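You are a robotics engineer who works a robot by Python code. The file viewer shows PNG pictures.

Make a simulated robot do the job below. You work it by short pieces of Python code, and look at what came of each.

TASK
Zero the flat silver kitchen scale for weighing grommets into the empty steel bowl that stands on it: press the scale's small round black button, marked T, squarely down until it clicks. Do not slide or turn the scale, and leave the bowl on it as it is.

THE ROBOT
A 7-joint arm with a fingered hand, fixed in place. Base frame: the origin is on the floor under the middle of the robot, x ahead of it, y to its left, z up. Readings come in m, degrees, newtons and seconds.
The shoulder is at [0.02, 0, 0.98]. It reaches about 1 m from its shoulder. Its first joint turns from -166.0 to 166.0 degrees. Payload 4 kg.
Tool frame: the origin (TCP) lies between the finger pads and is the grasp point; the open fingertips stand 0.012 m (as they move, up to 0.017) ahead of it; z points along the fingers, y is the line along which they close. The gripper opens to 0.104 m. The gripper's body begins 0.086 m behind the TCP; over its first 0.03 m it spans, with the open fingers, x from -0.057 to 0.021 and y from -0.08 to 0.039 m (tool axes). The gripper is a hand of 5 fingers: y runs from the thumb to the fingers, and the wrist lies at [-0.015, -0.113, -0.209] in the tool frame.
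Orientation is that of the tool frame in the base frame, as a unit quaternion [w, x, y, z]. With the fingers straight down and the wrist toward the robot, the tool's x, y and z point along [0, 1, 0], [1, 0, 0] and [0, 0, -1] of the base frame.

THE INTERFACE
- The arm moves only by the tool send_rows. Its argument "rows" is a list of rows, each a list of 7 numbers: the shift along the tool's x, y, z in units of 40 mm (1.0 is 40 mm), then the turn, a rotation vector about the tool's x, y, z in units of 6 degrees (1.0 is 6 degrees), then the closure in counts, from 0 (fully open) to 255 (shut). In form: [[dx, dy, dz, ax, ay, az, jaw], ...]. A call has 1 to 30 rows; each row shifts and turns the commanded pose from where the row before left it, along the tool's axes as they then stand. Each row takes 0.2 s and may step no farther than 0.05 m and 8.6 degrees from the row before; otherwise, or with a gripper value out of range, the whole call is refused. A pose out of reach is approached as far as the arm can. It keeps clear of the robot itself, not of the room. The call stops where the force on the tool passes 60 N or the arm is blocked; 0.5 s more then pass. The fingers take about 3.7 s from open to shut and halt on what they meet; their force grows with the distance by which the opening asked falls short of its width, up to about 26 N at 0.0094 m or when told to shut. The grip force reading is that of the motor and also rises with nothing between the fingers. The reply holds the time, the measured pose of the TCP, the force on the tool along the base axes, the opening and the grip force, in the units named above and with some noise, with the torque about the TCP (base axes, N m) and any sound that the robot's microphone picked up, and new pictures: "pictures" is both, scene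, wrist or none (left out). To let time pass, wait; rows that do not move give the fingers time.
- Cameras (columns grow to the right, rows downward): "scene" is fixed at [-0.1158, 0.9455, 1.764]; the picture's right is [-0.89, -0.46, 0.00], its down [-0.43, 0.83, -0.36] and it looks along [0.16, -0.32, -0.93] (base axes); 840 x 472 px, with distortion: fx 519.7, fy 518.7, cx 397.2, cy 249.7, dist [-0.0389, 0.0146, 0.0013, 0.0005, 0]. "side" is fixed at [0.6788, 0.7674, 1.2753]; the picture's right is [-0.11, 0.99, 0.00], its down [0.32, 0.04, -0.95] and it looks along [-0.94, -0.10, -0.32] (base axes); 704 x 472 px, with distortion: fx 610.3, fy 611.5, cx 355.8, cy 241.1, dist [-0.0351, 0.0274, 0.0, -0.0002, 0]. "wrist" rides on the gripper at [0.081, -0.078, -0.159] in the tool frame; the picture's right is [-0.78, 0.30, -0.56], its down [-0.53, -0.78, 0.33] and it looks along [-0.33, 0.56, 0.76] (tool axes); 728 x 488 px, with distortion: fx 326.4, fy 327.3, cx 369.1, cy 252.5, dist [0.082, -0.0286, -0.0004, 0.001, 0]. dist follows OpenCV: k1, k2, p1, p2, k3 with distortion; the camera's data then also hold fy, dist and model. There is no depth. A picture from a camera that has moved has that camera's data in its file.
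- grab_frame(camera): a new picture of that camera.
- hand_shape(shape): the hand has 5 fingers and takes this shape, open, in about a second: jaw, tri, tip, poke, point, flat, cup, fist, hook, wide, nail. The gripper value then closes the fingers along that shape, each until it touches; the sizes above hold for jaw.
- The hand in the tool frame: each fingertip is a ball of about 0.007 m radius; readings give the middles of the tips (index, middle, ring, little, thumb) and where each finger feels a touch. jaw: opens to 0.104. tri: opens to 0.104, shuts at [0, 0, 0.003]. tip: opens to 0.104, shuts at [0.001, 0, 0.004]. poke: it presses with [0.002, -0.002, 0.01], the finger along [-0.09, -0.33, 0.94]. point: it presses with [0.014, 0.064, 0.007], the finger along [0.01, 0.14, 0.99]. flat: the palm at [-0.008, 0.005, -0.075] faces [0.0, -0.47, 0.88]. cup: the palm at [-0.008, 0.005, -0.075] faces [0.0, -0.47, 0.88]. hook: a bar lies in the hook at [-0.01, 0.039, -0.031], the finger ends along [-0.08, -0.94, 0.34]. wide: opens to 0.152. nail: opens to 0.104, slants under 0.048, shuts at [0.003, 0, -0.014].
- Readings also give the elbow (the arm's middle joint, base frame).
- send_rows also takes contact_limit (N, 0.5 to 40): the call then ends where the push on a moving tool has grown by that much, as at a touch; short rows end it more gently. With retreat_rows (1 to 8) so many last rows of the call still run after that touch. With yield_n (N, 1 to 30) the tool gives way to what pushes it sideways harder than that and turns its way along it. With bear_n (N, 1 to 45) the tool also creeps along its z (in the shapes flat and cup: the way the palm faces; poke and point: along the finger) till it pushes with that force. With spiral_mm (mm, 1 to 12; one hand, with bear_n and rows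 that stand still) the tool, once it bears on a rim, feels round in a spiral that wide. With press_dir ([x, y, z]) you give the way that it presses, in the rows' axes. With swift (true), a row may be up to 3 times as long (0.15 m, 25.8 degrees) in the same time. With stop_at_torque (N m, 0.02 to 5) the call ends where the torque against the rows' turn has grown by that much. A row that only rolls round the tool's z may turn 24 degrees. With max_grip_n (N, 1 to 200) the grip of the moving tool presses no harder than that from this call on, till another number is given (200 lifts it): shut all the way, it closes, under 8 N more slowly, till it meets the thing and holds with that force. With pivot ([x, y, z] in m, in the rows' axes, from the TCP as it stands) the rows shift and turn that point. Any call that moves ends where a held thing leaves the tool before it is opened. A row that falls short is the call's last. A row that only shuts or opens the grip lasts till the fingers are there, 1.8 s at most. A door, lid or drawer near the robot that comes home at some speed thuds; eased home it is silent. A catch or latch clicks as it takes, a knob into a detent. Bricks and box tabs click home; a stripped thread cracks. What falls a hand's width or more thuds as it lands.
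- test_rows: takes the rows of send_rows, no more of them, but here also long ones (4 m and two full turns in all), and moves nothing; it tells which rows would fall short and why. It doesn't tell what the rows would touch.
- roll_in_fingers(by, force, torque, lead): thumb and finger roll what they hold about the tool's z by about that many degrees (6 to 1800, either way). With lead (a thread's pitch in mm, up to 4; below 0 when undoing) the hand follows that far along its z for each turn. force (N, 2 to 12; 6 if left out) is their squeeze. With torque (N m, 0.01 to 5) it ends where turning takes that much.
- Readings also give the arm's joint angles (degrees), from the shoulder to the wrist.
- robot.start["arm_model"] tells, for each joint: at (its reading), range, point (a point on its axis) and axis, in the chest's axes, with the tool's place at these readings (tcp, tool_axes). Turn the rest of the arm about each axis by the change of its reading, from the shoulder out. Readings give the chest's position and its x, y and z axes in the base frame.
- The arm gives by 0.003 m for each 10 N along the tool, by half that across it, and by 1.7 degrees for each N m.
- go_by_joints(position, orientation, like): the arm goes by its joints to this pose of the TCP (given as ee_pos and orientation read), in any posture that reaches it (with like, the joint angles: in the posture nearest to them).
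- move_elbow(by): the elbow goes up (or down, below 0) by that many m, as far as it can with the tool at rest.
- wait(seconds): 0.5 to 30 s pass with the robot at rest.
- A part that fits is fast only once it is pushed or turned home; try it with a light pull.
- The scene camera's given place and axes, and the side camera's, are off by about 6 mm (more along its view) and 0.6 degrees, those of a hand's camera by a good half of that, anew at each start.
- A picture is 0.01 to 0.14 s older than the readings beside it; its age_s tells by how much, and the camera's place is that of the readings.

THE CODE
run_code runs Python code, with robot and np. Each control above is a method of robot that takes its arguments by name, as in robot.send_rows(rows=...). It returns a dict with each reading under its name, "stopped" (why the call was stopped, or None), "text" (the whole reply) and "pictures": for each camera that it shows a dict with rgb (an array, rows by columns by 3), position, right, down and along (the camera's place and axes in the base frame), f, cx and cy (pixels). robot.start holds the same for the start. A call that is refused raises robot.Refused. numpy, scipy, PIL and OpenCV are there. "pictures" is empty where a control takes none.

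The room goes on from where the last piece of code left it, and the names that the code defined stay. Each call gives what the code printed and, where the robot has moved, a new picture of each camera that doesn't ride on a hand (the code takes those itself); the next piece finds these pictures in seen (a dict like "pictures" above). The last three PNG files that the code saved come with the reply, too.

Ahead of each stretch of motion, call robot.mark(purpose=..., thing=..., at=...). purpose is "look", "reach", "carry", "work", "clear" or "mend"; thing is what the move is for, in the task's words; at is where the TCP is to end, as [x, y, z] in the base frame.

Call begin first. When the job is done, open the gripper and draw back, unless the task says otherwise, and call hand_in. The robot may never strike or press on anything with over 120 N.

Request:
begin()

```text
The code runs in /workdir/runs/start0.
clock: 0.0
ee_pos: [-0.005, 0.4317, 1.1583]
orientation: [0.0, 0.707, 0.707, 0.0]
contact_force: [0.5, 0.9, -0.6]
moment: [0.0, -0.01, 0.0]
width: 0.1036
finger_force: 0.1
shape: jaw
fingertips: [[0.0055, 0.0584, 0.0033], [-0.0112, 0.0584, 0.0039], [-0.0281, 0.0594, 0.0003], [-0.0433, 0.0567, -0.0192], [-0.0001, -0.0593, 0.0024]]
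joint angles: [-120.9, 9.3, -14.9, 79.1, -33.7, 101.3, 101.9]
elbow: [-0.0147, 0.0477, 1.3551]
chest position: [0.0009, 0.0, 0.9809]
chest axes: [[1.0, 0.0, 0.0], [0.0, 1.0, 0.0], [0.0, 0.0, 1.0]]
at 0 s; pictures: scene, side
```

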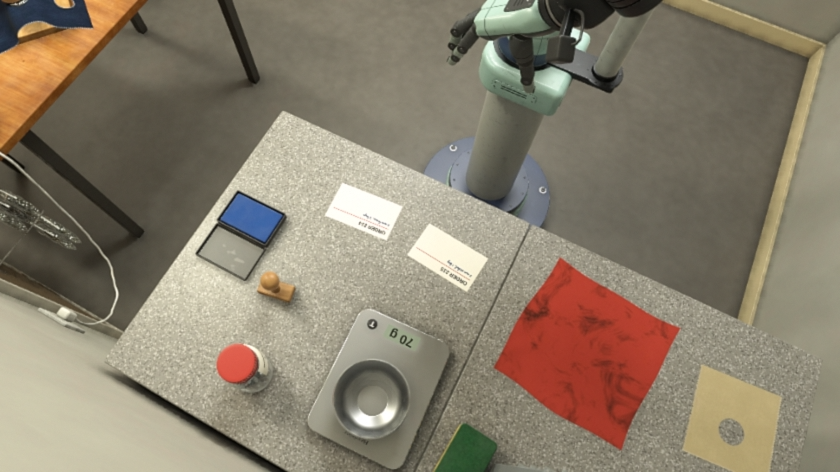

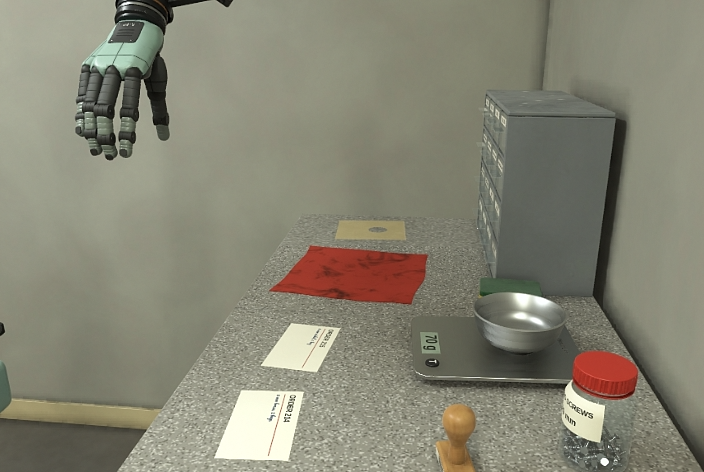

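```python
import cv2
from PIL import Image
print(robot.start.keys())
P={}
for c in ['scene','side','wrist']:
    r=robot.grab_frame(camera=c)
    p=r['pictures'][c]; P[c]=p
    print(c,{k:v for k,v in p.items() if k!='rgb'})
def crop(p,x0,y0,x1,y1,s,name):
    im=Image.fromarray(p['rgb']).crop((x0,y0,x1,y1)).resize(((x1-x0)*s,(y1-y0)*s),Image.BICUBIC); im.save(name)
crop(P['scene'],300,292,460,472,6,'a.png')
crop(P['side'],400,280,600,400,6,'b.png')
Image.fromarray(P['wrist']['rgb']).save('c.png')
print(robot.start['arm_model'])
```

```text
dict_keys(['stopped', 'text', 'clock', 'ee_pos', 'orientation', 'contact_force', 'moment', 'width', 'finger_force', 'shape', 'fingertips', 'joint angles', 'elbow', 'chest position', 'chest axes', 'pictures', 'arm_model'])
scene {'position': array([-0.1158,  0.9455,  1.764 ]), 'right': array([-0.8877, -0.4603,  0.    ]), 'down': array([-0.43  ,  0.8293, -0.3569]), 'along': array([ 0.1643, -0.3168, -0.9341]), 'f': 519.7, 'cx': 397.2, 'cy': 249.7, 'fy': 518.7, 'dist': array([-0.0389,  0.0146,  0.0013,  0.0005,  0.    ]), 'model': 'radial', 'age_s': 0.04}
side {'position': array([0.6788, 0.7674, 1.2753]), 'right': array([-0.1101,  0.9939,  0.    ]), 'down': array([ 0.3196,  0.0354, -0.9469]), 'along': array([-0.9411, -0.1043, -0.3215]), 'f': 610.3, 'cx': 355.8, 'cy': 241.1, 'fy': 611.5, 'dist': array([-0.0351,  0.0274,  0.    , -0.0002,  0.    ]), 'model': 'radial', 'age_s': 0.04}
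wrist {'position': array([-0.0825,  0.5153,  1.3169]), 'right': array([ 0.2961, -0.776 ,  0.557 ]), 'down': array([-0.7759, -0.5355, -0.3335]), 'along': array([ 0.557 , -0.3334, -0.7606]), 'f': 326.4, 'cx': 369.1, 'cy': 252.5, 'fy': 327.3, 'dist': array([ 0.082 , -0.0286, -0.0004,  0.001 ,  0.    ]), 'model': 'radial', 'age_s': 0.033}
{'at': [-120.91, 9.26, -14.91, 79.09, -33.72, 101.28, 101.94], 'range': [[-164.0, 164.0], [-84.0, 118.0], [-147.0, 147.0], [2.0, 152.0], [-164.0, 164.0], [-115.0, 115.0], [-172.0, 172.0]], 'point': [[0.02, 0.0, -0.19], [0.02, 0.0, 0.0], [0.0106, 0.0157, 0.1125], [-0.0114, 0.0525, 0.375], [-0.0454, 0.1691, 0.3792], [-0.1178, 0.4171, 0.388], [-0.0756, 0.4171, 0.3321]], 'axis': [[0.0, 0.0, -1.0], [-0.858, -0.5137, 0.0], [-0.0827, 0.1381, 0.987], [-0.9596, -0.2784, -0.0414], [-0.2798, 0.9594, 0.034], [-0.7813, -0.207, -0.5888], [0.6018, 0.0, -0.7986]], 'slides': [False, False, False, False, False, False, False], 'tcp': [-0.0043, 0.4321, 0.1787], 'tool_axes': [[0.0, 1.0, -0.0001], [1.0, 0.0, 0.0], [0.0, -0.0001, -1.0]]}
at 0 s; pictures: a.png, b.png, c.png
```

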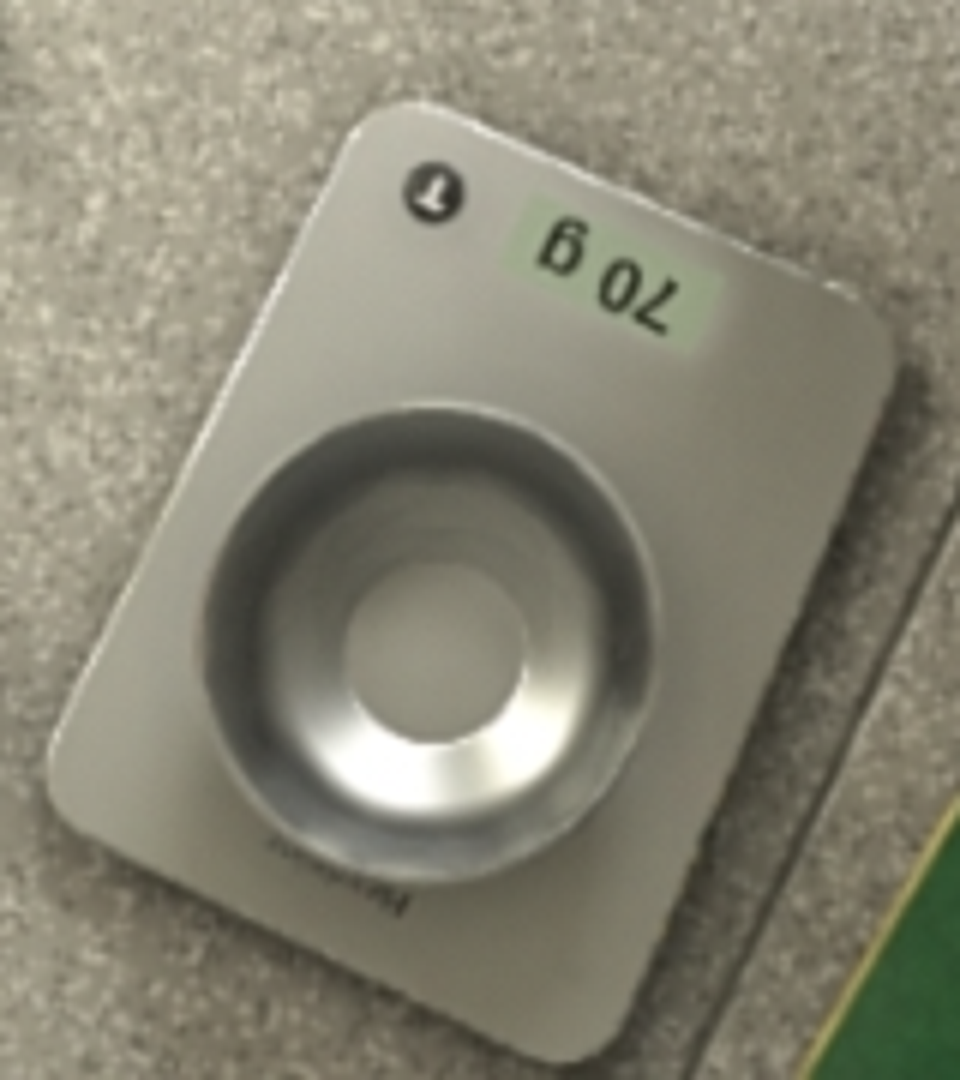

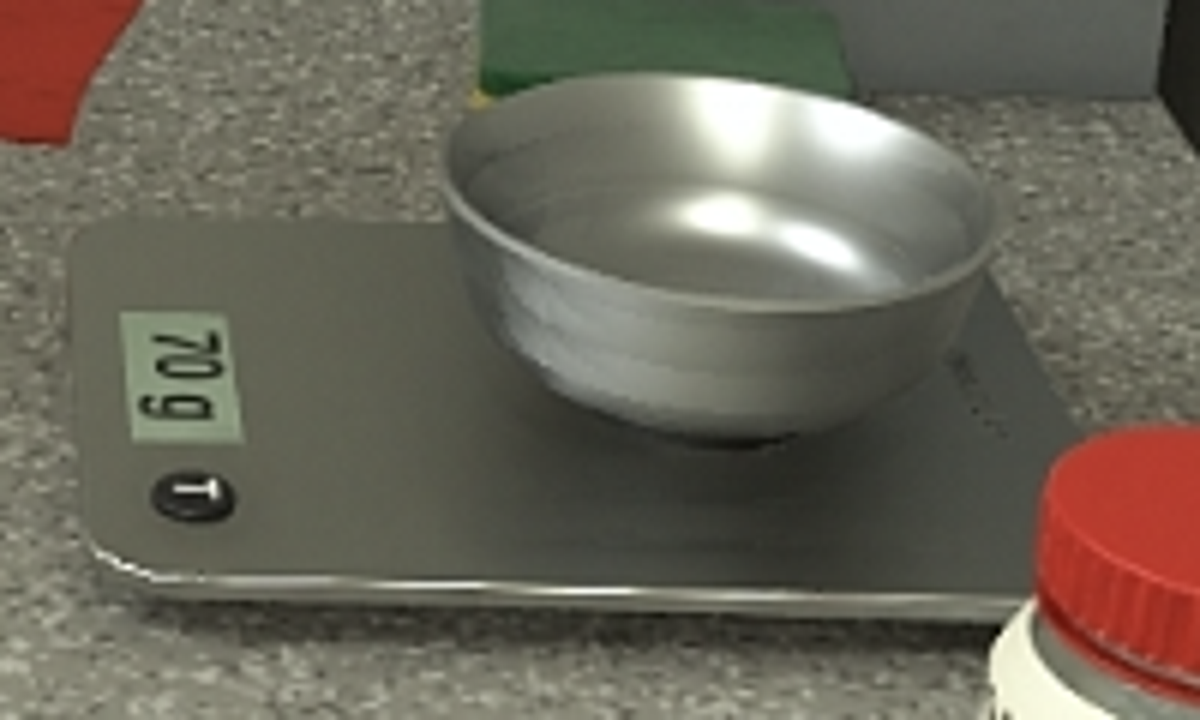

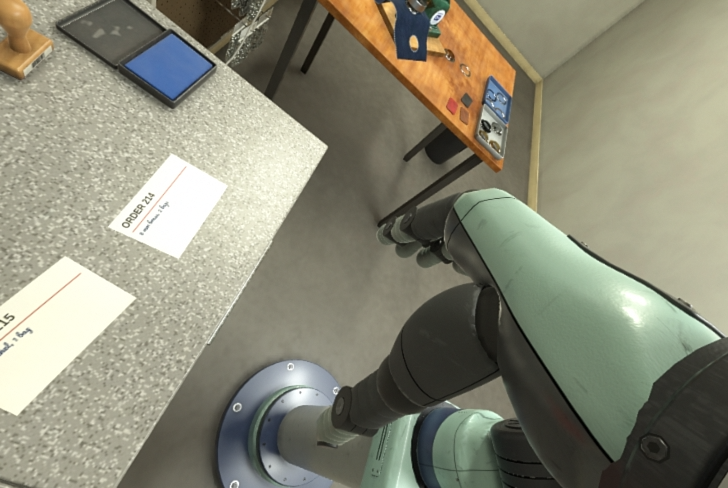

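```python
from scipy.spatial.transform import Rotation as Rot
def K(p): return np.array([[p['f'],0,p['cx']],[0,p['fy'],p['cy']],[0,0,1]])
def ray(p,uv):
    n=cv2.undistortPoints(np.array([[uv]],float),K(p),np.array(p['dist'],float))[0,0]
    d=n[0]*p['right']+n[1]*p['down']+p['along']; return np.array(p['position']),d/np.linalg.norm(d)
def proj(p,X):
    R=np.array([p['right'],p['down'],p['along']]); Y=R@(np.array(X)-p['position'])
    return cv2.projectPoints(Y.reshape(1,1,3),np.zeros(3),np.zeros(3),K(p),np.array(p['dist'],float))[0].ravel()
def tri(rs):
    A=sum(np.eye(3)-np.outer(d,d) for o,d in rs); b=sum((np.eye(3)-np.outer(d,d))@o for o,d in rs)
    X=np.linalg.solve(A,b); return X,[np.linalg.norm(np.cross(X-o,d)) for o,d in rs]
def onz(p,uv,z):
    o,d=ray(p,uv); return o+d*(z-o[2])/d[2]
np.set_printoptions(precision=4,suppress=True)
bs=(300+434/6-.5,292+193/6-.5); bd=(400+194/6-.5,280+493/6-.5)
print(tri([ray(P['scene'],bs),ray(P['side'],bd)]))
print('bowl',tri([ray(P['scene'],(300+428/6-.5,292+642/6-.5)),ray(P['side'],(400+720/6-.5,280+188/6-.5))]))
crop(P['scene'],315,170,505,300,6,'a.png')
crop(P['side'],200,310,360,470,6,'b.png')
crop(P['wrist'],0,130,340,430,4,'c.png')
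```

```text
(array([0.0131, 0.7888, 0.8953]), [np.float64(0.0014526657483565682), np.float64(0.00145266574835654)])
bowl (array([-0.048 ,  0.8997,  0.9406]), [np.float64(0.002208858338183295), np.float64(0.00220885833818335)])
at 0 s; pictures: a.png, b.png, c.png
```

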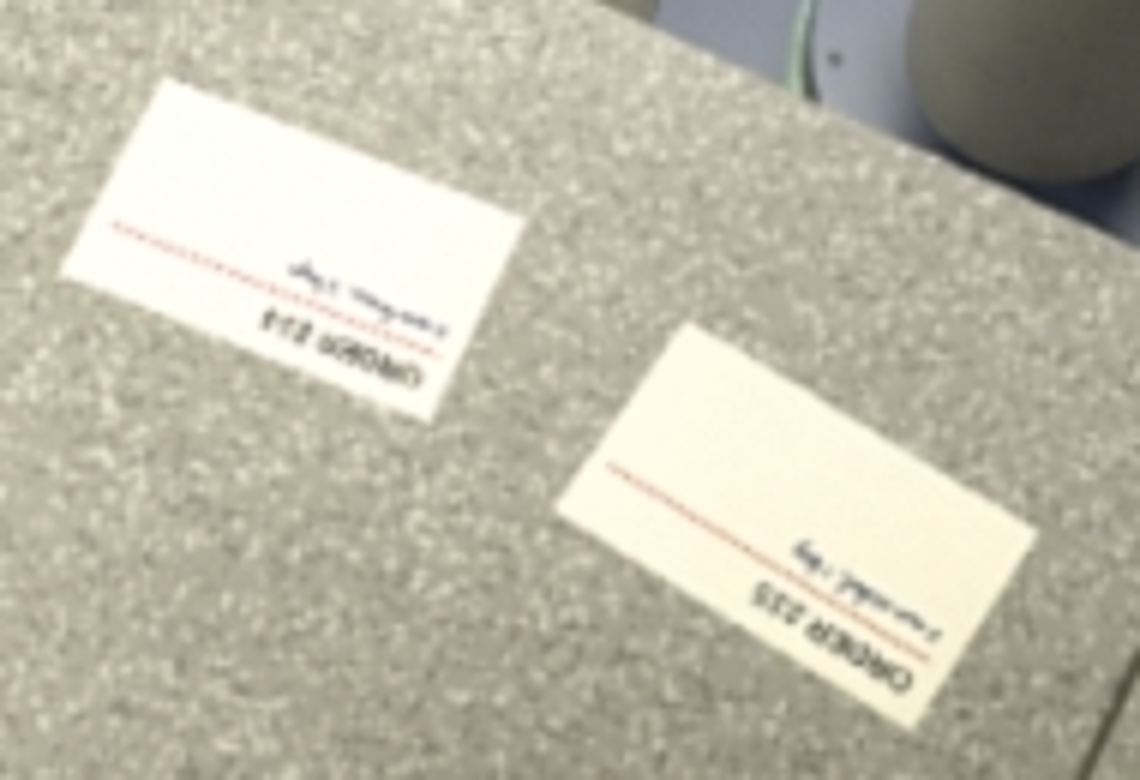

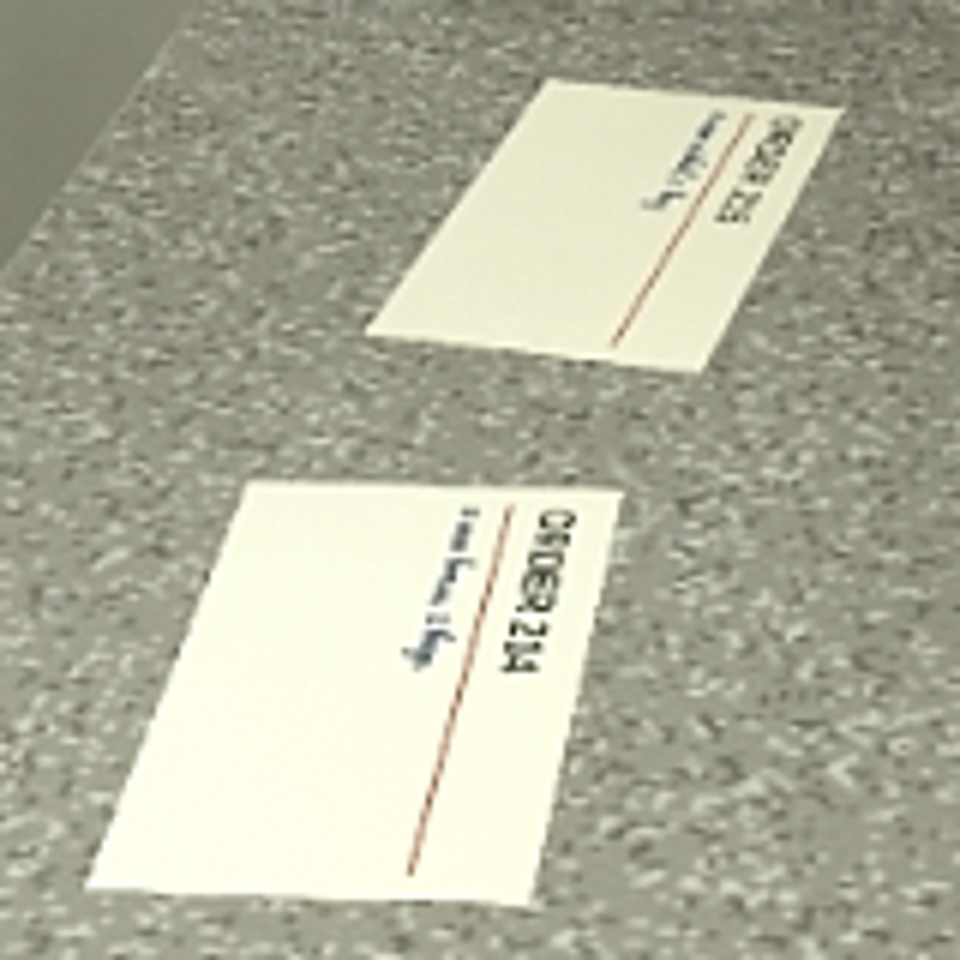

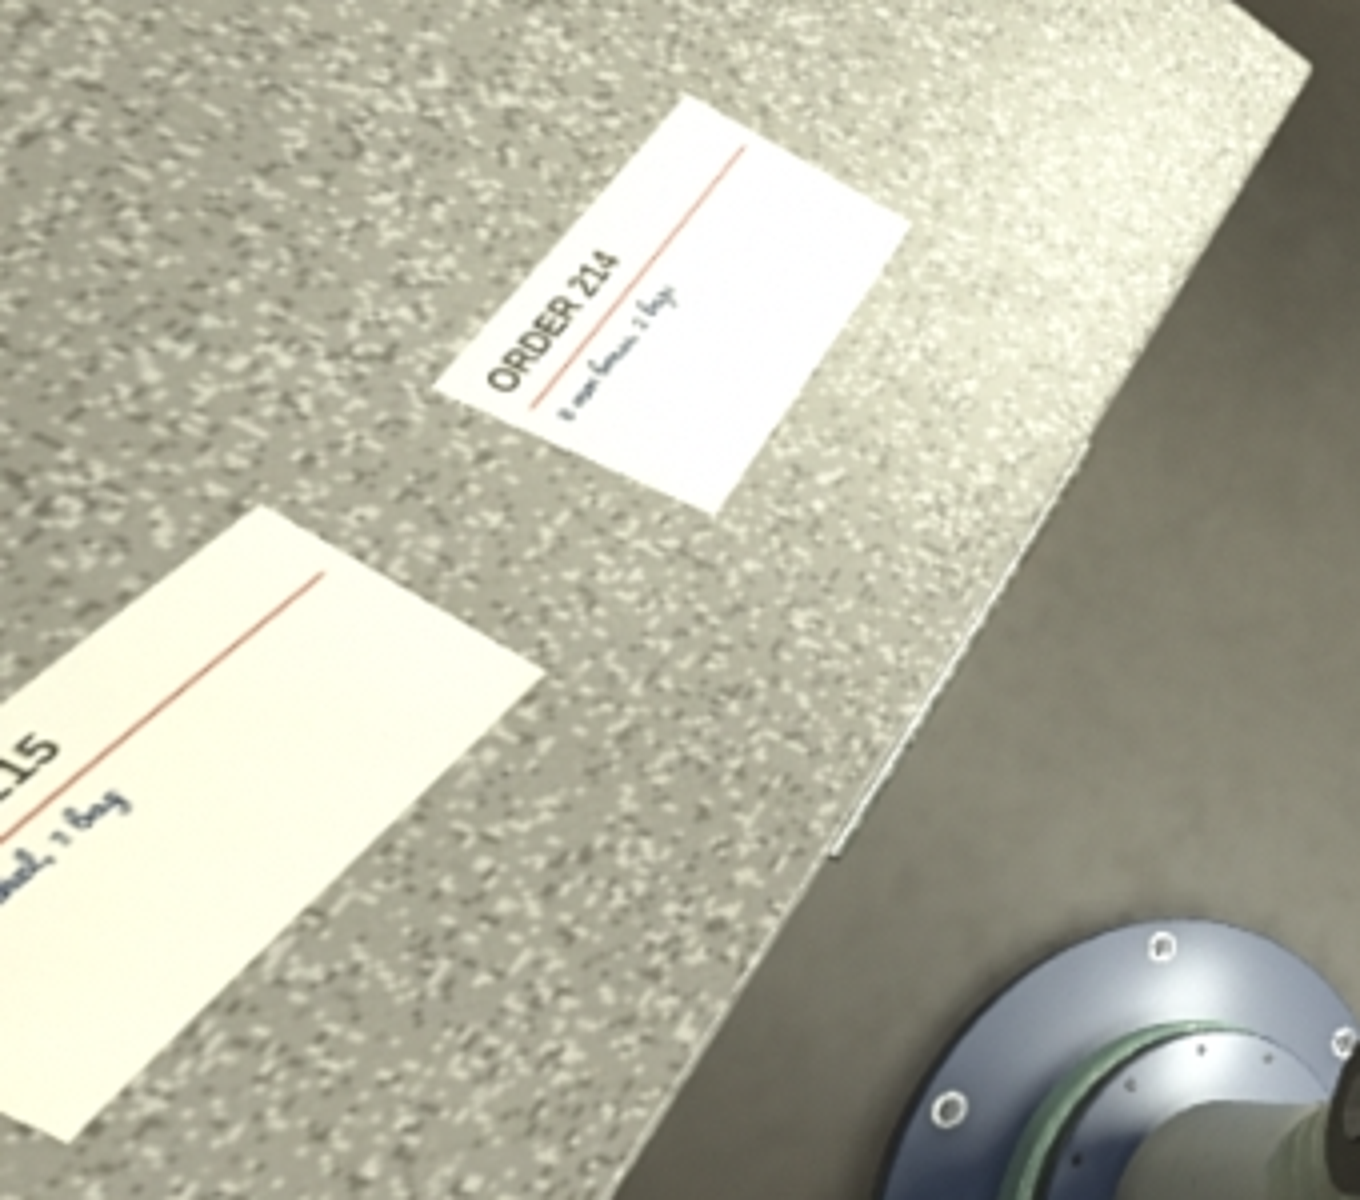

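```python
from scipy.optimize import least_squares
cs=lambda x,y:(315+x/6-.5,170+y/6-.5); cd=lambda x,y:(200+x/6-.5,310+y/6-.5); cw=lambda x,y:(x/4-.5,130+y/4-.5)
views={'scene':('scene',P['scene']),'side':('side',P['side']),'w0':('wrist',P['wrist'])}
obs={
 'a1':{'scene':cs(166,76),'side':cd(86,887),'w0':cw(910,220)},
 'a2':{'scene':cs(527,217),'side':cd(247,484),'w0':cw(714,515)},
 'a3':{'scene':cs(430,424),'side':cd(624,492),'w0':cw(432,387)},
 'a4':{'scene':cs(59,273),'side':cd(530,906),'w0':cw(686,94)},
 'b1':{'scene':cs(689,320),'side':cd(364,333),'w0':cw(545,672)},
 'b2':{'scene':cs(1039,532),'side':cd(548,80),'w0':cw(68,1143)},
 'b3':{'scene':cs(913,731),'side':cd(846,108)},
 'b4':{'scene':cs(553,510),'side':cd(703,374),'w0':cw(261,505)},
 'btn':{'scene':bs,'side':bd},
}
def adj(p,d):
    R=np.array([p['right'],p['down'],p['along']]).T
    q=dict(p); q['position']=p['position']+R@d[:3]; R2=R@Rot.from_rotvec(d[3:]).as_matrix()
    q['right'],q['down'],q['along']=R2.T; return q
cams=['scene','side','wrist']
sig={'scene':[.004,.004,.007]+[np.radians(.4)]*3,'side':[.004,.004,.007]+[np.radians(.4)]*3,'wrist':[.0022,.0022,.004]+[np.radians(.23)]*3}
def BA(obs,known={}):
    names=list(obs)
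    X0=[known[n][0] if n in known else tri([ray(views[v][1],uv) for v,uv in obs[n].items()])[0] for n in names]
    def res(x,verbose=False):
        D={c:x[6*i:6*i+6] for i,c in enumerate(cams)}; r=[]
        for c in cams: r+=list(D[c]/np.array(sig[c]))
        V={v:adj(p,D[c]) for v,(c,p) in views.items()}
        Xs=x[19:].reshape(-1,3)
        for n,X in zip(names,Xs):
            for v,uv in obs[n].items():
                e=proj(V[v],X)-uv; r+=list(e/(0.4 if v in('scene','side') else 0.7))
                if verbose: print(n,v,e,X)
            if n[0] in 'ab' and n[1].isdigit(): r.append((X[2]-x[18])/0.0003)
            if n in known: r+=list((X-known[n][0])/known[n][1])
        return np.array(r)
    s=least_squares(res,np.r_[np.zeros(18),0.88,np.ravel(X0)],x_scale=0.001)
    C=np.linalg.inv(s.jac.T@s.jac); sd=np.sqrt(np.diag(C))
    res(s.x,True)
    print('cams',s.x[:18].reshape(3,6),'table',s.x[18],'cost',s.cost)
    return {n:(s.x[19+3*i:22+3*i],sd[19+3*i:22+3*i]) for i,n in enumerate(names)},{c:s.x[6*i:6*i+6] for i,c in enumerate(cams)}
S,D=BA(obs); print(S['btn'])
def Rq(q): return Rot.from_quat([q[1],q[2],q[3],q[0]])
def rows_for(p0,R0,poses,jaw=0):
    rows=[];p=np.array(p0,float);R=R0
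    for p1,R1 in poses:
        rows.append([*map(float,R.inv().apply(p1-p)/0.04),*map(float,np.degrees((R.inv()*R1).as_rotvec())/6),jaw]); p=np.array(p1);R=R1
    return rows
fd=np.array([-0.09,-0.33,0.94]);fd/=np.linalg.norm(fd); tipT=np.array([0.002,-0.002,0.01])
p0=np.array(robot.start['ee_pos']);R0=Rq(robot.start['orientation'])
ax=np.cross(fd,[0,0,1]); Rt=Rot.from_rotvec(ax/np.linalg.norm(ax)*np.arccos(fd[2]))
def path(yaw,h,n=16):
    R1=Rot.from_euler('z',yaw,degrees=True)*R0*Rt
    p1=S['btn'][0]+[0,0,h]-R1.apply(tipT)
    c=np.array([p1[0],p1[1]-0.02,p1[2]+0.13])
    rv=(R0.inv()*R1).as_rotvec(); out=[]
    for i in range(1,n+1):
        t=i/n; s=0.35*t+0.65*(3*t*t-2*t**3)
        out.append(((1-s)**2*p0+2*s*(1-s)*c+s*s*p1,R0*Rot.from_rotvec(rv*s)))
    return out
for yaw in (60,75,90):
    pa=path(yaw,0.0); print(yaw,pa[-1][1].apply(fd),robot.test_rows(rows=rows_for(p0,R0,pa))['text'])
```

```text
a1 scene [-0.0335  0.1792] [0.193  0.5671 0.8772]
a1 side [0.021  0.2594] [0.193  0.5671 0.8772]
a1 w0 [-0.0131  0.882 ] [0.193  0.5671 0.8772]
a2 scene [-0.0489  0.1231] [0.0682 0.5578 0.8769]
a2 side [ 0.0406 -0.1734] [0.0682 0.5578 0.8769]
a2 w0 [ 0.3901 -0.1222] [0.0682 0.5578 0.8769]
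a3 scene [-0.1261 -0.1885] [0.0626 0.6333 0.8769]
a3 side [-0.0807 -0.0621] [0.0626 0.6333 0.8769]
a3 w0 [-0.389   0.0158] [0.0626 0.6333 0.8769]
a4 scene [ 0.0357 -0.0293] [0.1883 0.6422 0.8769]
a4 side [ 0.0156 -0.0508] [0.1883 0.6422 0.8769]
a4 w0 [ 0.093  -0.2111] [0.1883 0.6422 0.8769]
b1 scene [-0.1186  0.0058] [0.0078 0.5658 0.8769]
b1 side [ 0.0665 -0.0639] [0.0078 0.5658 0.8769]
b1 w0 [0.1578 0.2004] [0.0078 0.5658 0.8769]
b2 scene [ 0.116  -0.0834] [-0.1171  0.5791  0.8769]
b2 side [ 0.0681 -0.0078] [-0.1171  0.5791  0.8769]
b2 w0 [-0.0028 -0.129 ] [-0.1171  0.5791  0.8769]
b3 scene [0.0041 0.1852] [-0.1096  0.6541  0.877 ]
b3 side [-0.1358  0.1169] [-0.1096  0.6541  0.877 ]
b4 scene [ 0.0692 -0.0164] [0.0161 0.641  0.8769]
b4 side [-0.1667 -0.0879] [0.0161 0.641  0.8769]
b4 w0 [-0.2398 -0.4268] [0.0161 0.641  0.8769]
btn scene [ 0.1203 -0.1769] [0.0084 0.7855 0.896 ]
btn side [0.1527 0.0357] [0.0084 0.7855 0.896 ]
cams [[ 0.0018 -0.0012  0.0052  0.0001  0.0042 -0.004 ]
 [-0.0002 -0.0005 -0.0069  0.0046 -0.0036  0.0001]
 [-0.0007 -0.0001 -0.0013 -0.0017 -0.0015  0.0018]] table 0.8769573930210343 cost 5.169557083292637
(array([0.0084, 0.7855, 0.896 ]), array([0.0027, 0.0027, 0.004 ]))
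60 [ 0.  0. -1.] every row is in reach
fingertips at the last pose, as now bent (base frame): [[0.034, 0.834, 0.923], [0.05, 0.827, 0.921], [0.064, 0.817, 0.923], [0.074, 0.802, 0.939], [-0.017, 0.736, 0.885]]
75 [ 0.  0. -1.] every row is in reach
fingertips at the last pose, as now bent (base frame): [[0.021, 0.839, 0.923], [0.037, 0.836, 0.921], [0.054, 0.83, 0.923], [0.068, 0.818, 0.939], [-0.004, 0.731, 0.885]]
90 [-0.  0. -1.] every row is in reach
fingertips at the last pose, as now bent (base frame): [[0.007, 0.84, 0.923], [0.024, 0.842, 0.921], [0.041, 0.841, 0.923], [0.058, 0.833, 0.939], [0.011, 0.729, 0.885]]
at 0 s; pictures: scene, side
```

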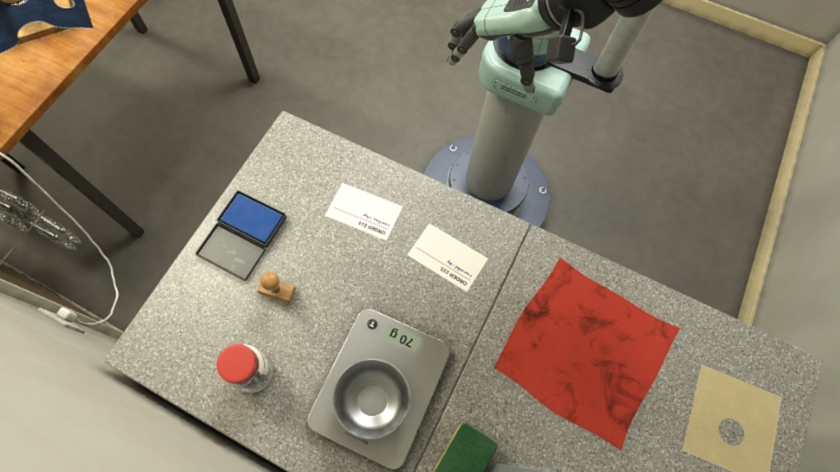

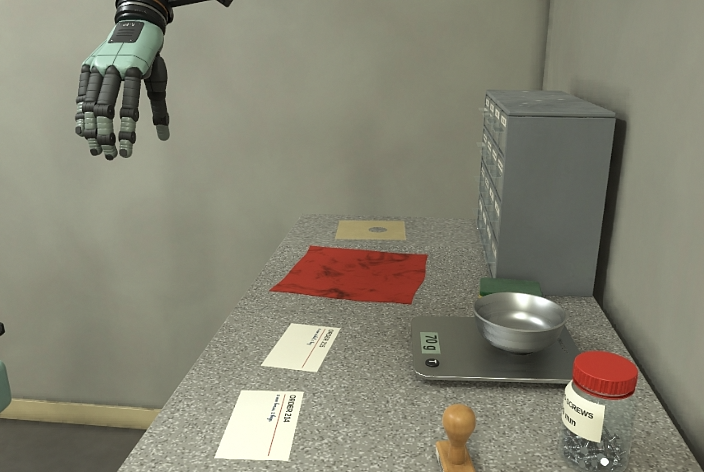

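```python
pa=path(75,0.035,n=16)
robot.mark(purpose="reach",thing="the scale's round black T button",at=[float(v) for v in pa[-1][0]])
r=robot.hand_shape(shape='poke'); print(r['text'])
for t in r['fingertips']: print(pa[-1][1].apply(np.array(t)-tipT))
rows=rows_for(p0,R0,pa); print(np.array(rows)); print(robot.test_rows(rows=rows)['text'])
P1={c:robot.grab_frame(camera=c)['pictures'][c] for c in cams}; r1=r
crop(P1['side'],50,30,210,190,6,'a.png'); Image.fromarray(P1['wrist']['rgb']).save('b.png'); crop(P1['scene'],430,0,600,130,6,'c.png')
```

```text
clock: 1.6
ee_pos: [-0.005, 0.4316, 1.1584]
orientation: [0.0, 0.707, 0.707, 0.0]
contact_force: [0.0, -0.4, 0.0]
moment: [-0.01, -0.03, -0.01]
width: 0.0001
finger_force: 0.1
shape: poke
fingertips: [[0.0003, 0.0108, 0.0055], [-0.0094, -0.004, -0.0447], [-0.0256, -0.0073, -0.05], [-0.0381, -0.0093, -0.0568], [0.0366, 0.0386, -0.0308]]
joint angles: [-120.9, 9.3, -14.9, 79.1, -33.7, 101.3, 102.0]
elbow: [-0.0147, 0.0477, 1.3551]
chest position: [0.0009, 0.0, 0.9809]
chest axes: [[1.0, 0.0, 0.0], [0.0, 1.0, 0.0], [0.0, 0.0, 1.0]]
[0.005  0.0097 0.0083]
[ 0.0106 -0.0233  0.0497]
[ 0.0254 -0.032   0.0522]
[ 0.0369 -0.0392  0.0568]
[-0.0228  0.0313  0.0548]
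[[ 0.4772  0.0229  0.1284 -0.0632  0.0832 -0.3608  0.    ]
 [ 0.6682  0.0561  0.1965 -0.0921  0.1212 -0.5256  0.    ]
 [ 0.7992  0.1093  0.2655 -0.1169  0.1537 -0.6669  0.    ]
 [ 0.8669  0.1772  0.3349 -0.1375  0.1809 -0.7846  0.    ]
 [ 0.8726  0.2495  0.4021 -0.154   0.2026 -0.8788  0.    ]
 [ 0.8223  0.3134  0.4633 -0.1664  0.2189 -0.9494  0.    ]
 [ 0.7272  0.3566  0.5138 -0.1747  0.2297 -0.9965  0.    ]
 [ 0.6022  0.3706  0.5493 -0.1788  0.2352 -1.0201  0.    ]
 [ 0.4643  0.3523  0.5664 -0.1788  0.2352 -1.0201  0.    ]
 [ 0.3298  0.3046  0.5631 -0.1747  0.2297 -0.9965  0.    ]
 [ 0.212   0.2358  0.5394 -0.1664  0.2189 -0.9494  0.    ]
 [ 0.1193  0.1576  0.4965 -0.154   0.2026 -0.8788  0.    ]
 [ 0.0544  0.0829  0.4373 -0.1375  0.1809 -0.7846  0.    ]
 [ 0.0153  0.0227  0.3648 -0.1169  0.1537 -0.6669  0.    ]
 [-0.0033 -0.0152  0.2817 -0.0921  0.1212 -0.5256  0.    ]
 [-0.008  -0.0281  0.1899 -0.0632  0.0832 -0.3608  0.    ]]
every row is in reach
fingertips at the last pose, as now bent (base frame): [[0.013, 0.796, 0.939], [0.019, 0.763, 0.981], [0.034, 0.754, 0.984], [0.046, 0.747, 0.988], [-0.014, 0.818, 0.987]]
at 2 s; pictures: scene, side, a.png, b.png, c.png
```

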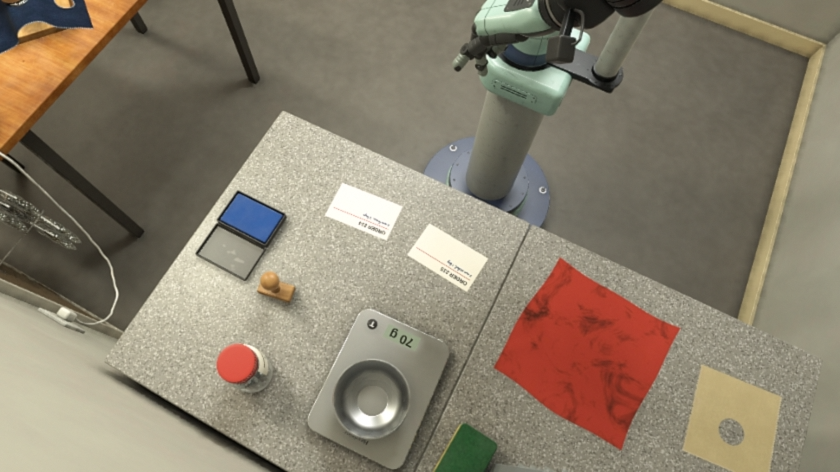

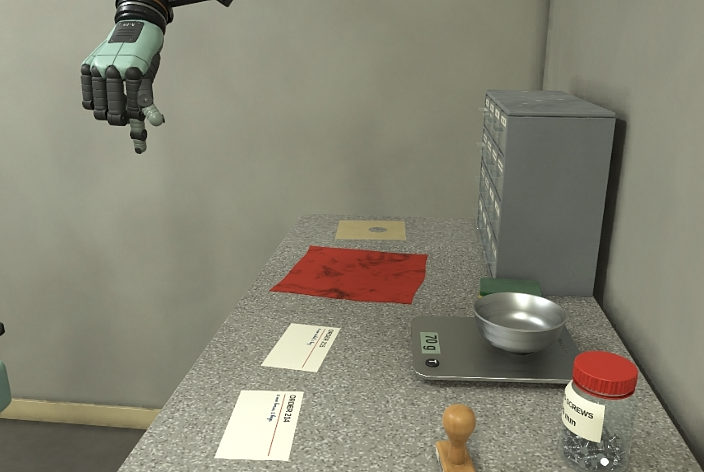

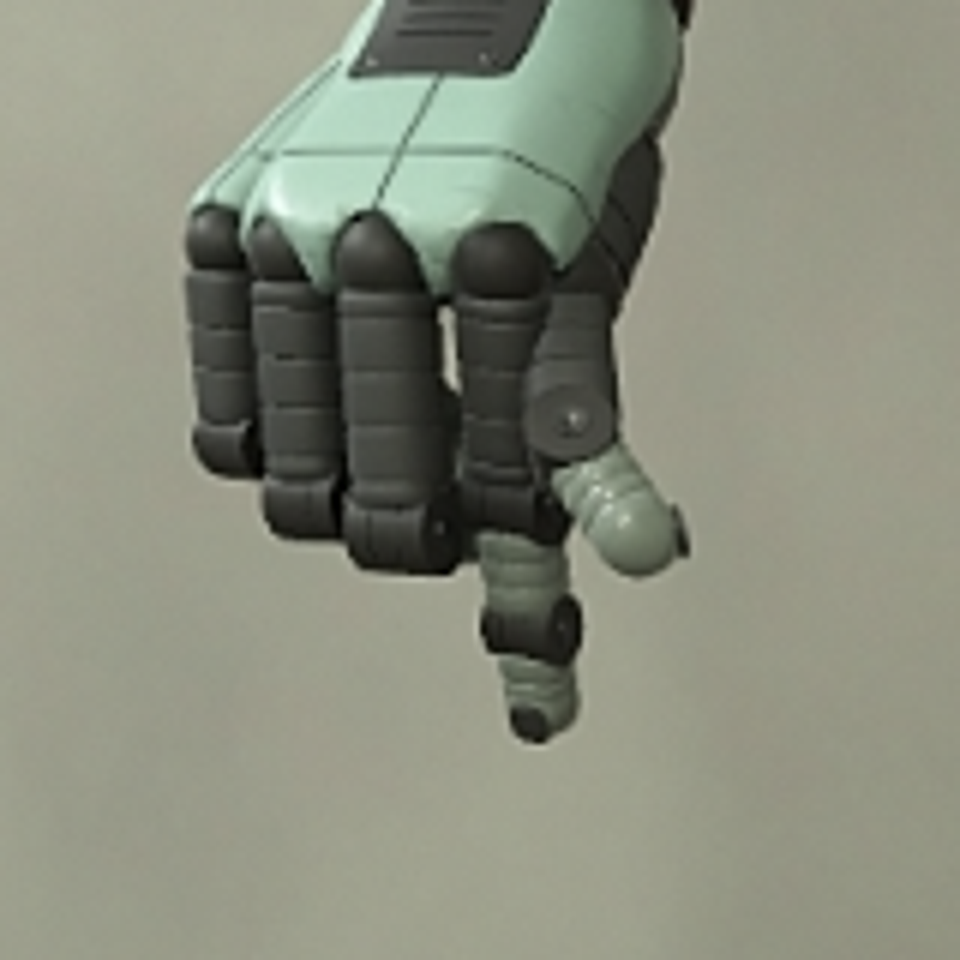

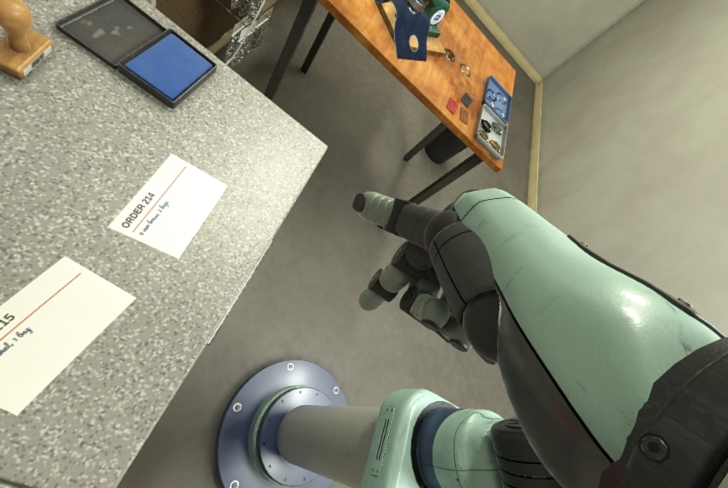

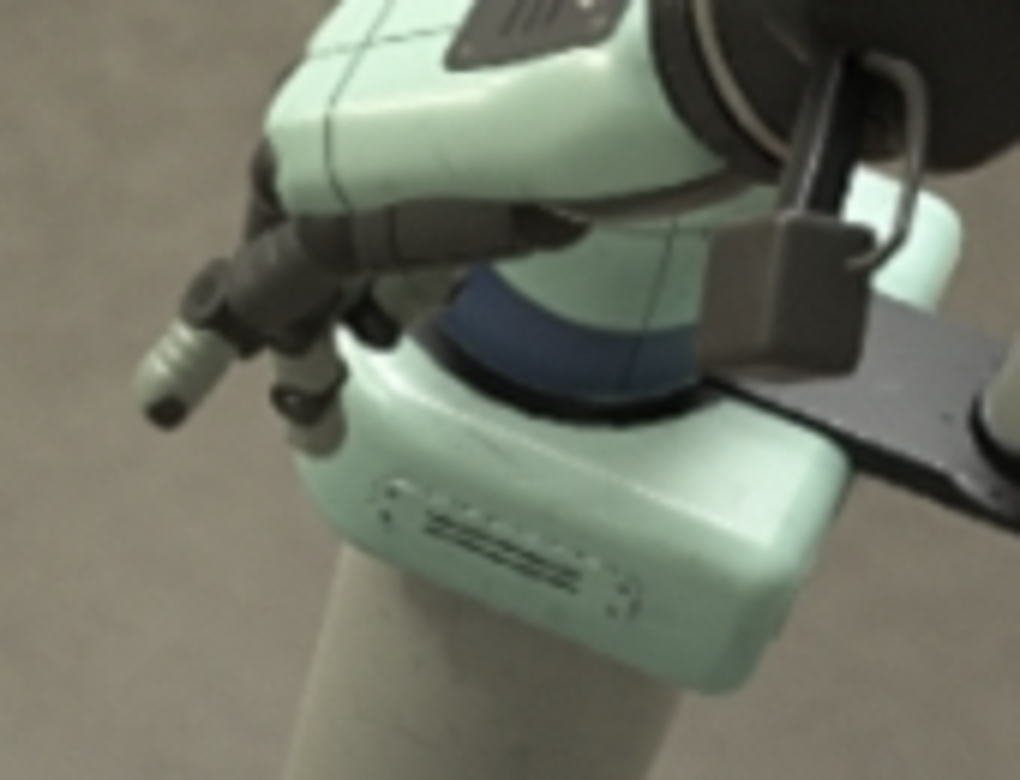

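```python
g=robot.grab_frame(camera='wrist'); print(g['text']); print(g.keys())
print(robot.test_rows(rows=[[0,0,0,0,0,0,0]])['text'])
pp=np.array(r1['ee_pos']);RR=Rq(r1['orientation'])
for nm,t in (('idx',r1['fingertips'][0]),('nom',tipT-0.007*fd),('thumb',r1['fingertips'][4])):
    X=pp+RR.apply(t); print(nm,X,[proj(adj(P1[c],D[c]),X) for c in cams])
print('seen idx', 430+318/6-.5,428/6-.5, 50+542/6-.5,30+703/6-.5)
print('seen thumb', 430+168/6-.5,385/6-.5, 50+637/6-.5,30+535/6-.5)
crop(g['pictures']['wrist'],330,170,490,350,6,'a.png')
```

```text
taken
dict_keys(['stopped', 'text', 'taken', 'pictures'])
every row is in reach
fingertips at the last pose, as now bent (base frame): [[0.007, 0.433, 1.153], [-0.008, 0.423, 1.204], [-0.011, 0.407, 1.209], [-0.013, 0.394, 1.216], [0.035, 0.469, 1.19]]
idx [0.0058 0.4319 1.1529] [array([483.1388,  71.9308]), array([138.0112, 149.921 ]), array([369.7164, 301.7291])]
nom [-0.0047  0.4342  1.155 ] [array([489.3579,  74.8545]), array([143.6145, 146.6734]), array([363.4446, 314.3191])]
thumb [0.0336 0.4682 1.1892] [array([458.0301,  65.2671]), array([154.1682, 122.2643]), array([370.0481, 211.1622])]
seen idx 482.5 70.83333333333333 139.83333333333331 146.66666666666669
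seen thumb 457.5 63.66666666666667 155.66666666666669 118.66666666666667
at 2 s; pictures: scene, side, a.png
```

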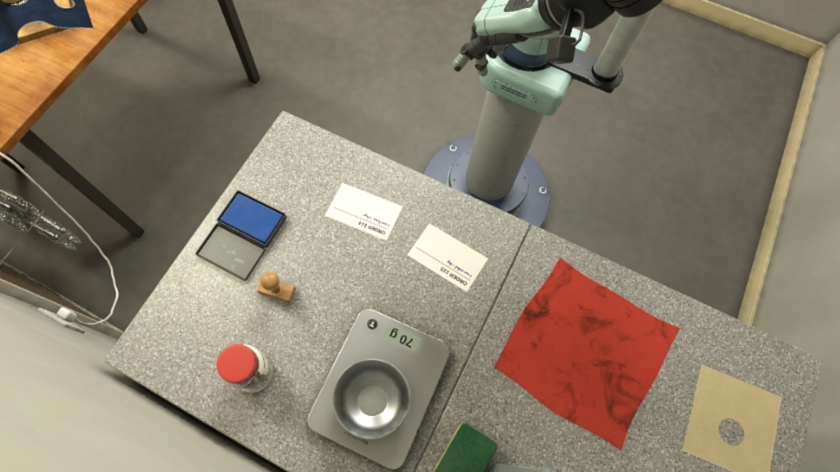

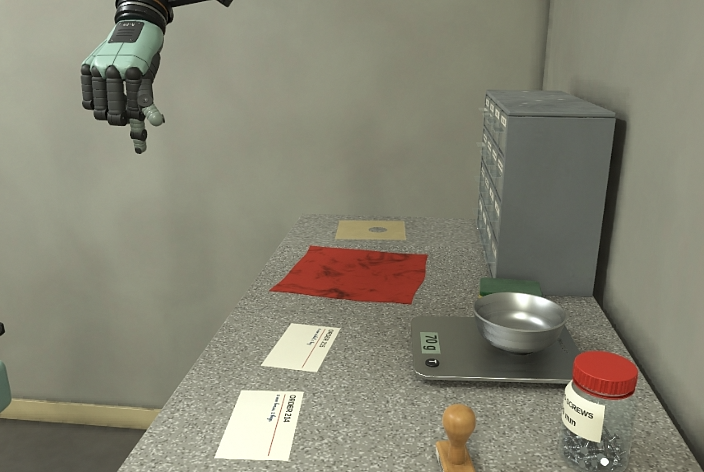

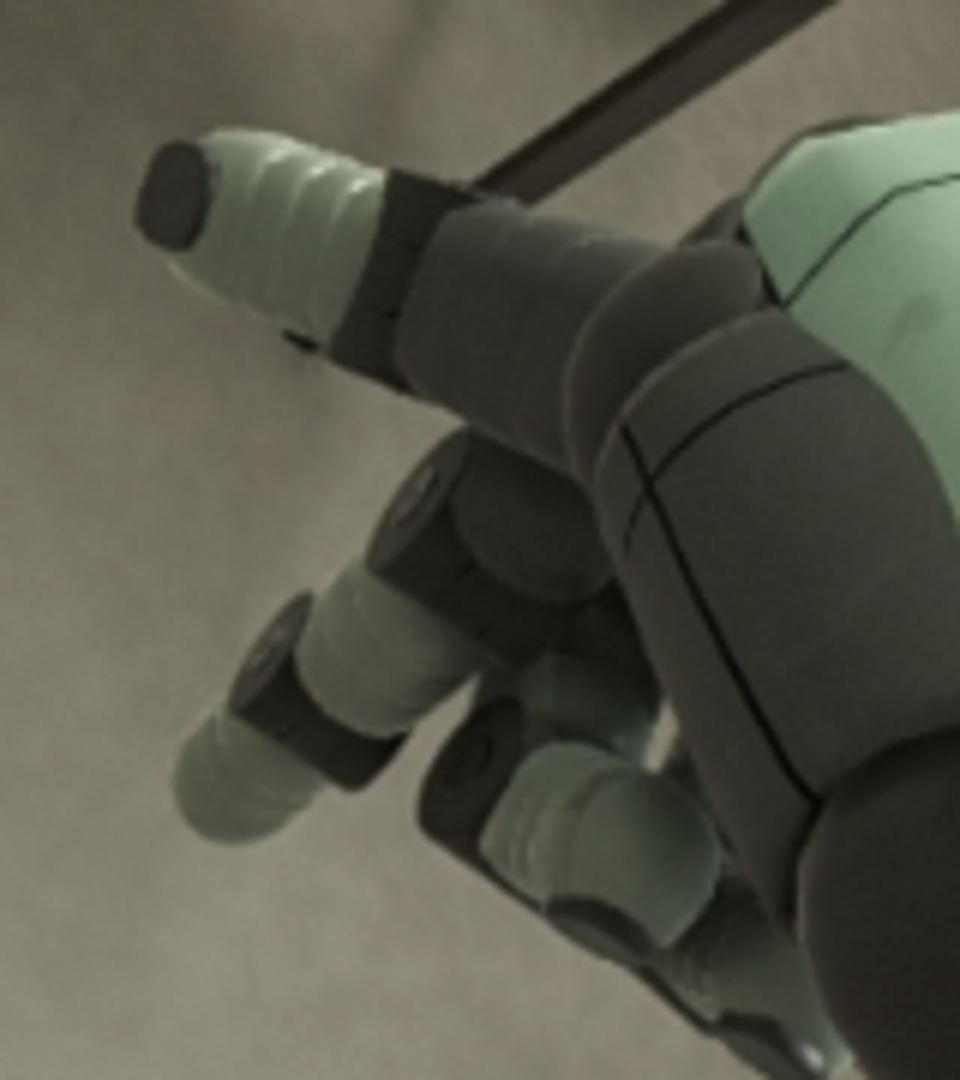

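```python
views['w1']=('wrist',g['pictures']['wrist'])
obs['idx0']={'scene':(482.5,70.8),'side':(139.8,146.9),'w1':(330+236/6-.5,170+782/6-.5)}
obs['th0']={'scene':(457.5,63.9),'side':(155.7,118.7),'w1':(330+240/6-.5,170+217/6-.5)}
known={'idx0':(pp+RR.apply(r1['fingertips'][0]),0.0015),'th0':(pp+RR.apply(r1['fingertips'][4]),0.002)}
import io,contextlib
with contextlib.redirect_stdout(io.StringIO()): S,D=BA(obs,known)
print(S['btn'],S['idx0'],S['th0'],known)
tipC=np.array(r1['fingertips'][0]); tipT=tipC+0.007*fd
p0,R0=pp,RR
pa=path(70,0.03,n=16); rows=rows_for(p0,R0,pa)
t=robot.test_rows(rows=rows)['text']; print(t)
if t.startswith('every row'):
    robot.mark(purpose="reach",thing="the scale's round black T button",at=[float(v) for v in pa[-1][0]])
    r2=robot.send_rows(rows=rows); print(r2['text']); print('aim',pa[-1][0],pa[-1][1].as_quat())
    P2={c:robot.grab_frame(camera=c)['pictures'][c] for c in cams}
    crop(P2['side'],370,260,530,400,6,'a.png'); Image.fromarray(P2['wrist']['rgb']).resize((1456,976),Image.BICUBIC).save('b.png'); crop(P2['scene'],320,260,440,380,8,'c.png')
```

```text
(array([0.0085, 0.785 , 0.8915]), array([0.0018, 0.0023, 0.0025])) (array([0.0057, 0.4323, 1.1531]), array([0.0011, 0.0011, 0.0011])) (array([0.0339, 0.4687, 1.1901]), array([0.0011, 0.0011, 0.0011])) {'idx0': (array([0.0058, 0.4319, 1.1529]), 0.0015), 'th0': (array([0.0336, 0.4682, 1.1892]), 0.002)}
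every row is in reach
fingertips at the last pose, as now bent (base frame): [[0.009, 0.786, 0.928], [0.012, 0.752, 0.97], [0.025, 0.743, 0.973], [0.037, 0.734, 0.977], [-0.017, 0.81, 0.976]]
clock: 5.3
ee_pos: [0.0068, 0.7734, 0.9312]
orientation: [-0.015, 0.174, 0.97, 0.17]
contact_force: [0.8, 0.0, 0.1]
moment: [0.03, 0.01, -0.03]
width: 0.0001
finger_force: 0.0
shape: poke
fingertips: [[0.0033, 0.0001, 0.0031], [-0.009, -0.0033, -0.0475], [-0.0252, -0.007, -0.0558], [-0.037, -0.0089, -0.0625], [0.006, -0.0035, -0.0409]]
joint angles: [-101.0, 43.5, -11.1, 73.4, -47.5, 15.1, 69.7]
elbow: [-0.0311, 0.2574, 1.2563]
joints allow a turn about the tool's z of: [90.0, -120.0]
chest position: [0.0009, 0.0, 0.9809]
chest axes: [[1.0, 0.0, 0.0], [0.0, 1.0, 0.0], [0.0, 0.0, 1.0]]
aim [0.005  0.7735 0.9301] [ 0.171   0.9699  0.1729 -0.0159]
at 5 s; pictures: scene, side, a.png, b.png, c.png
```

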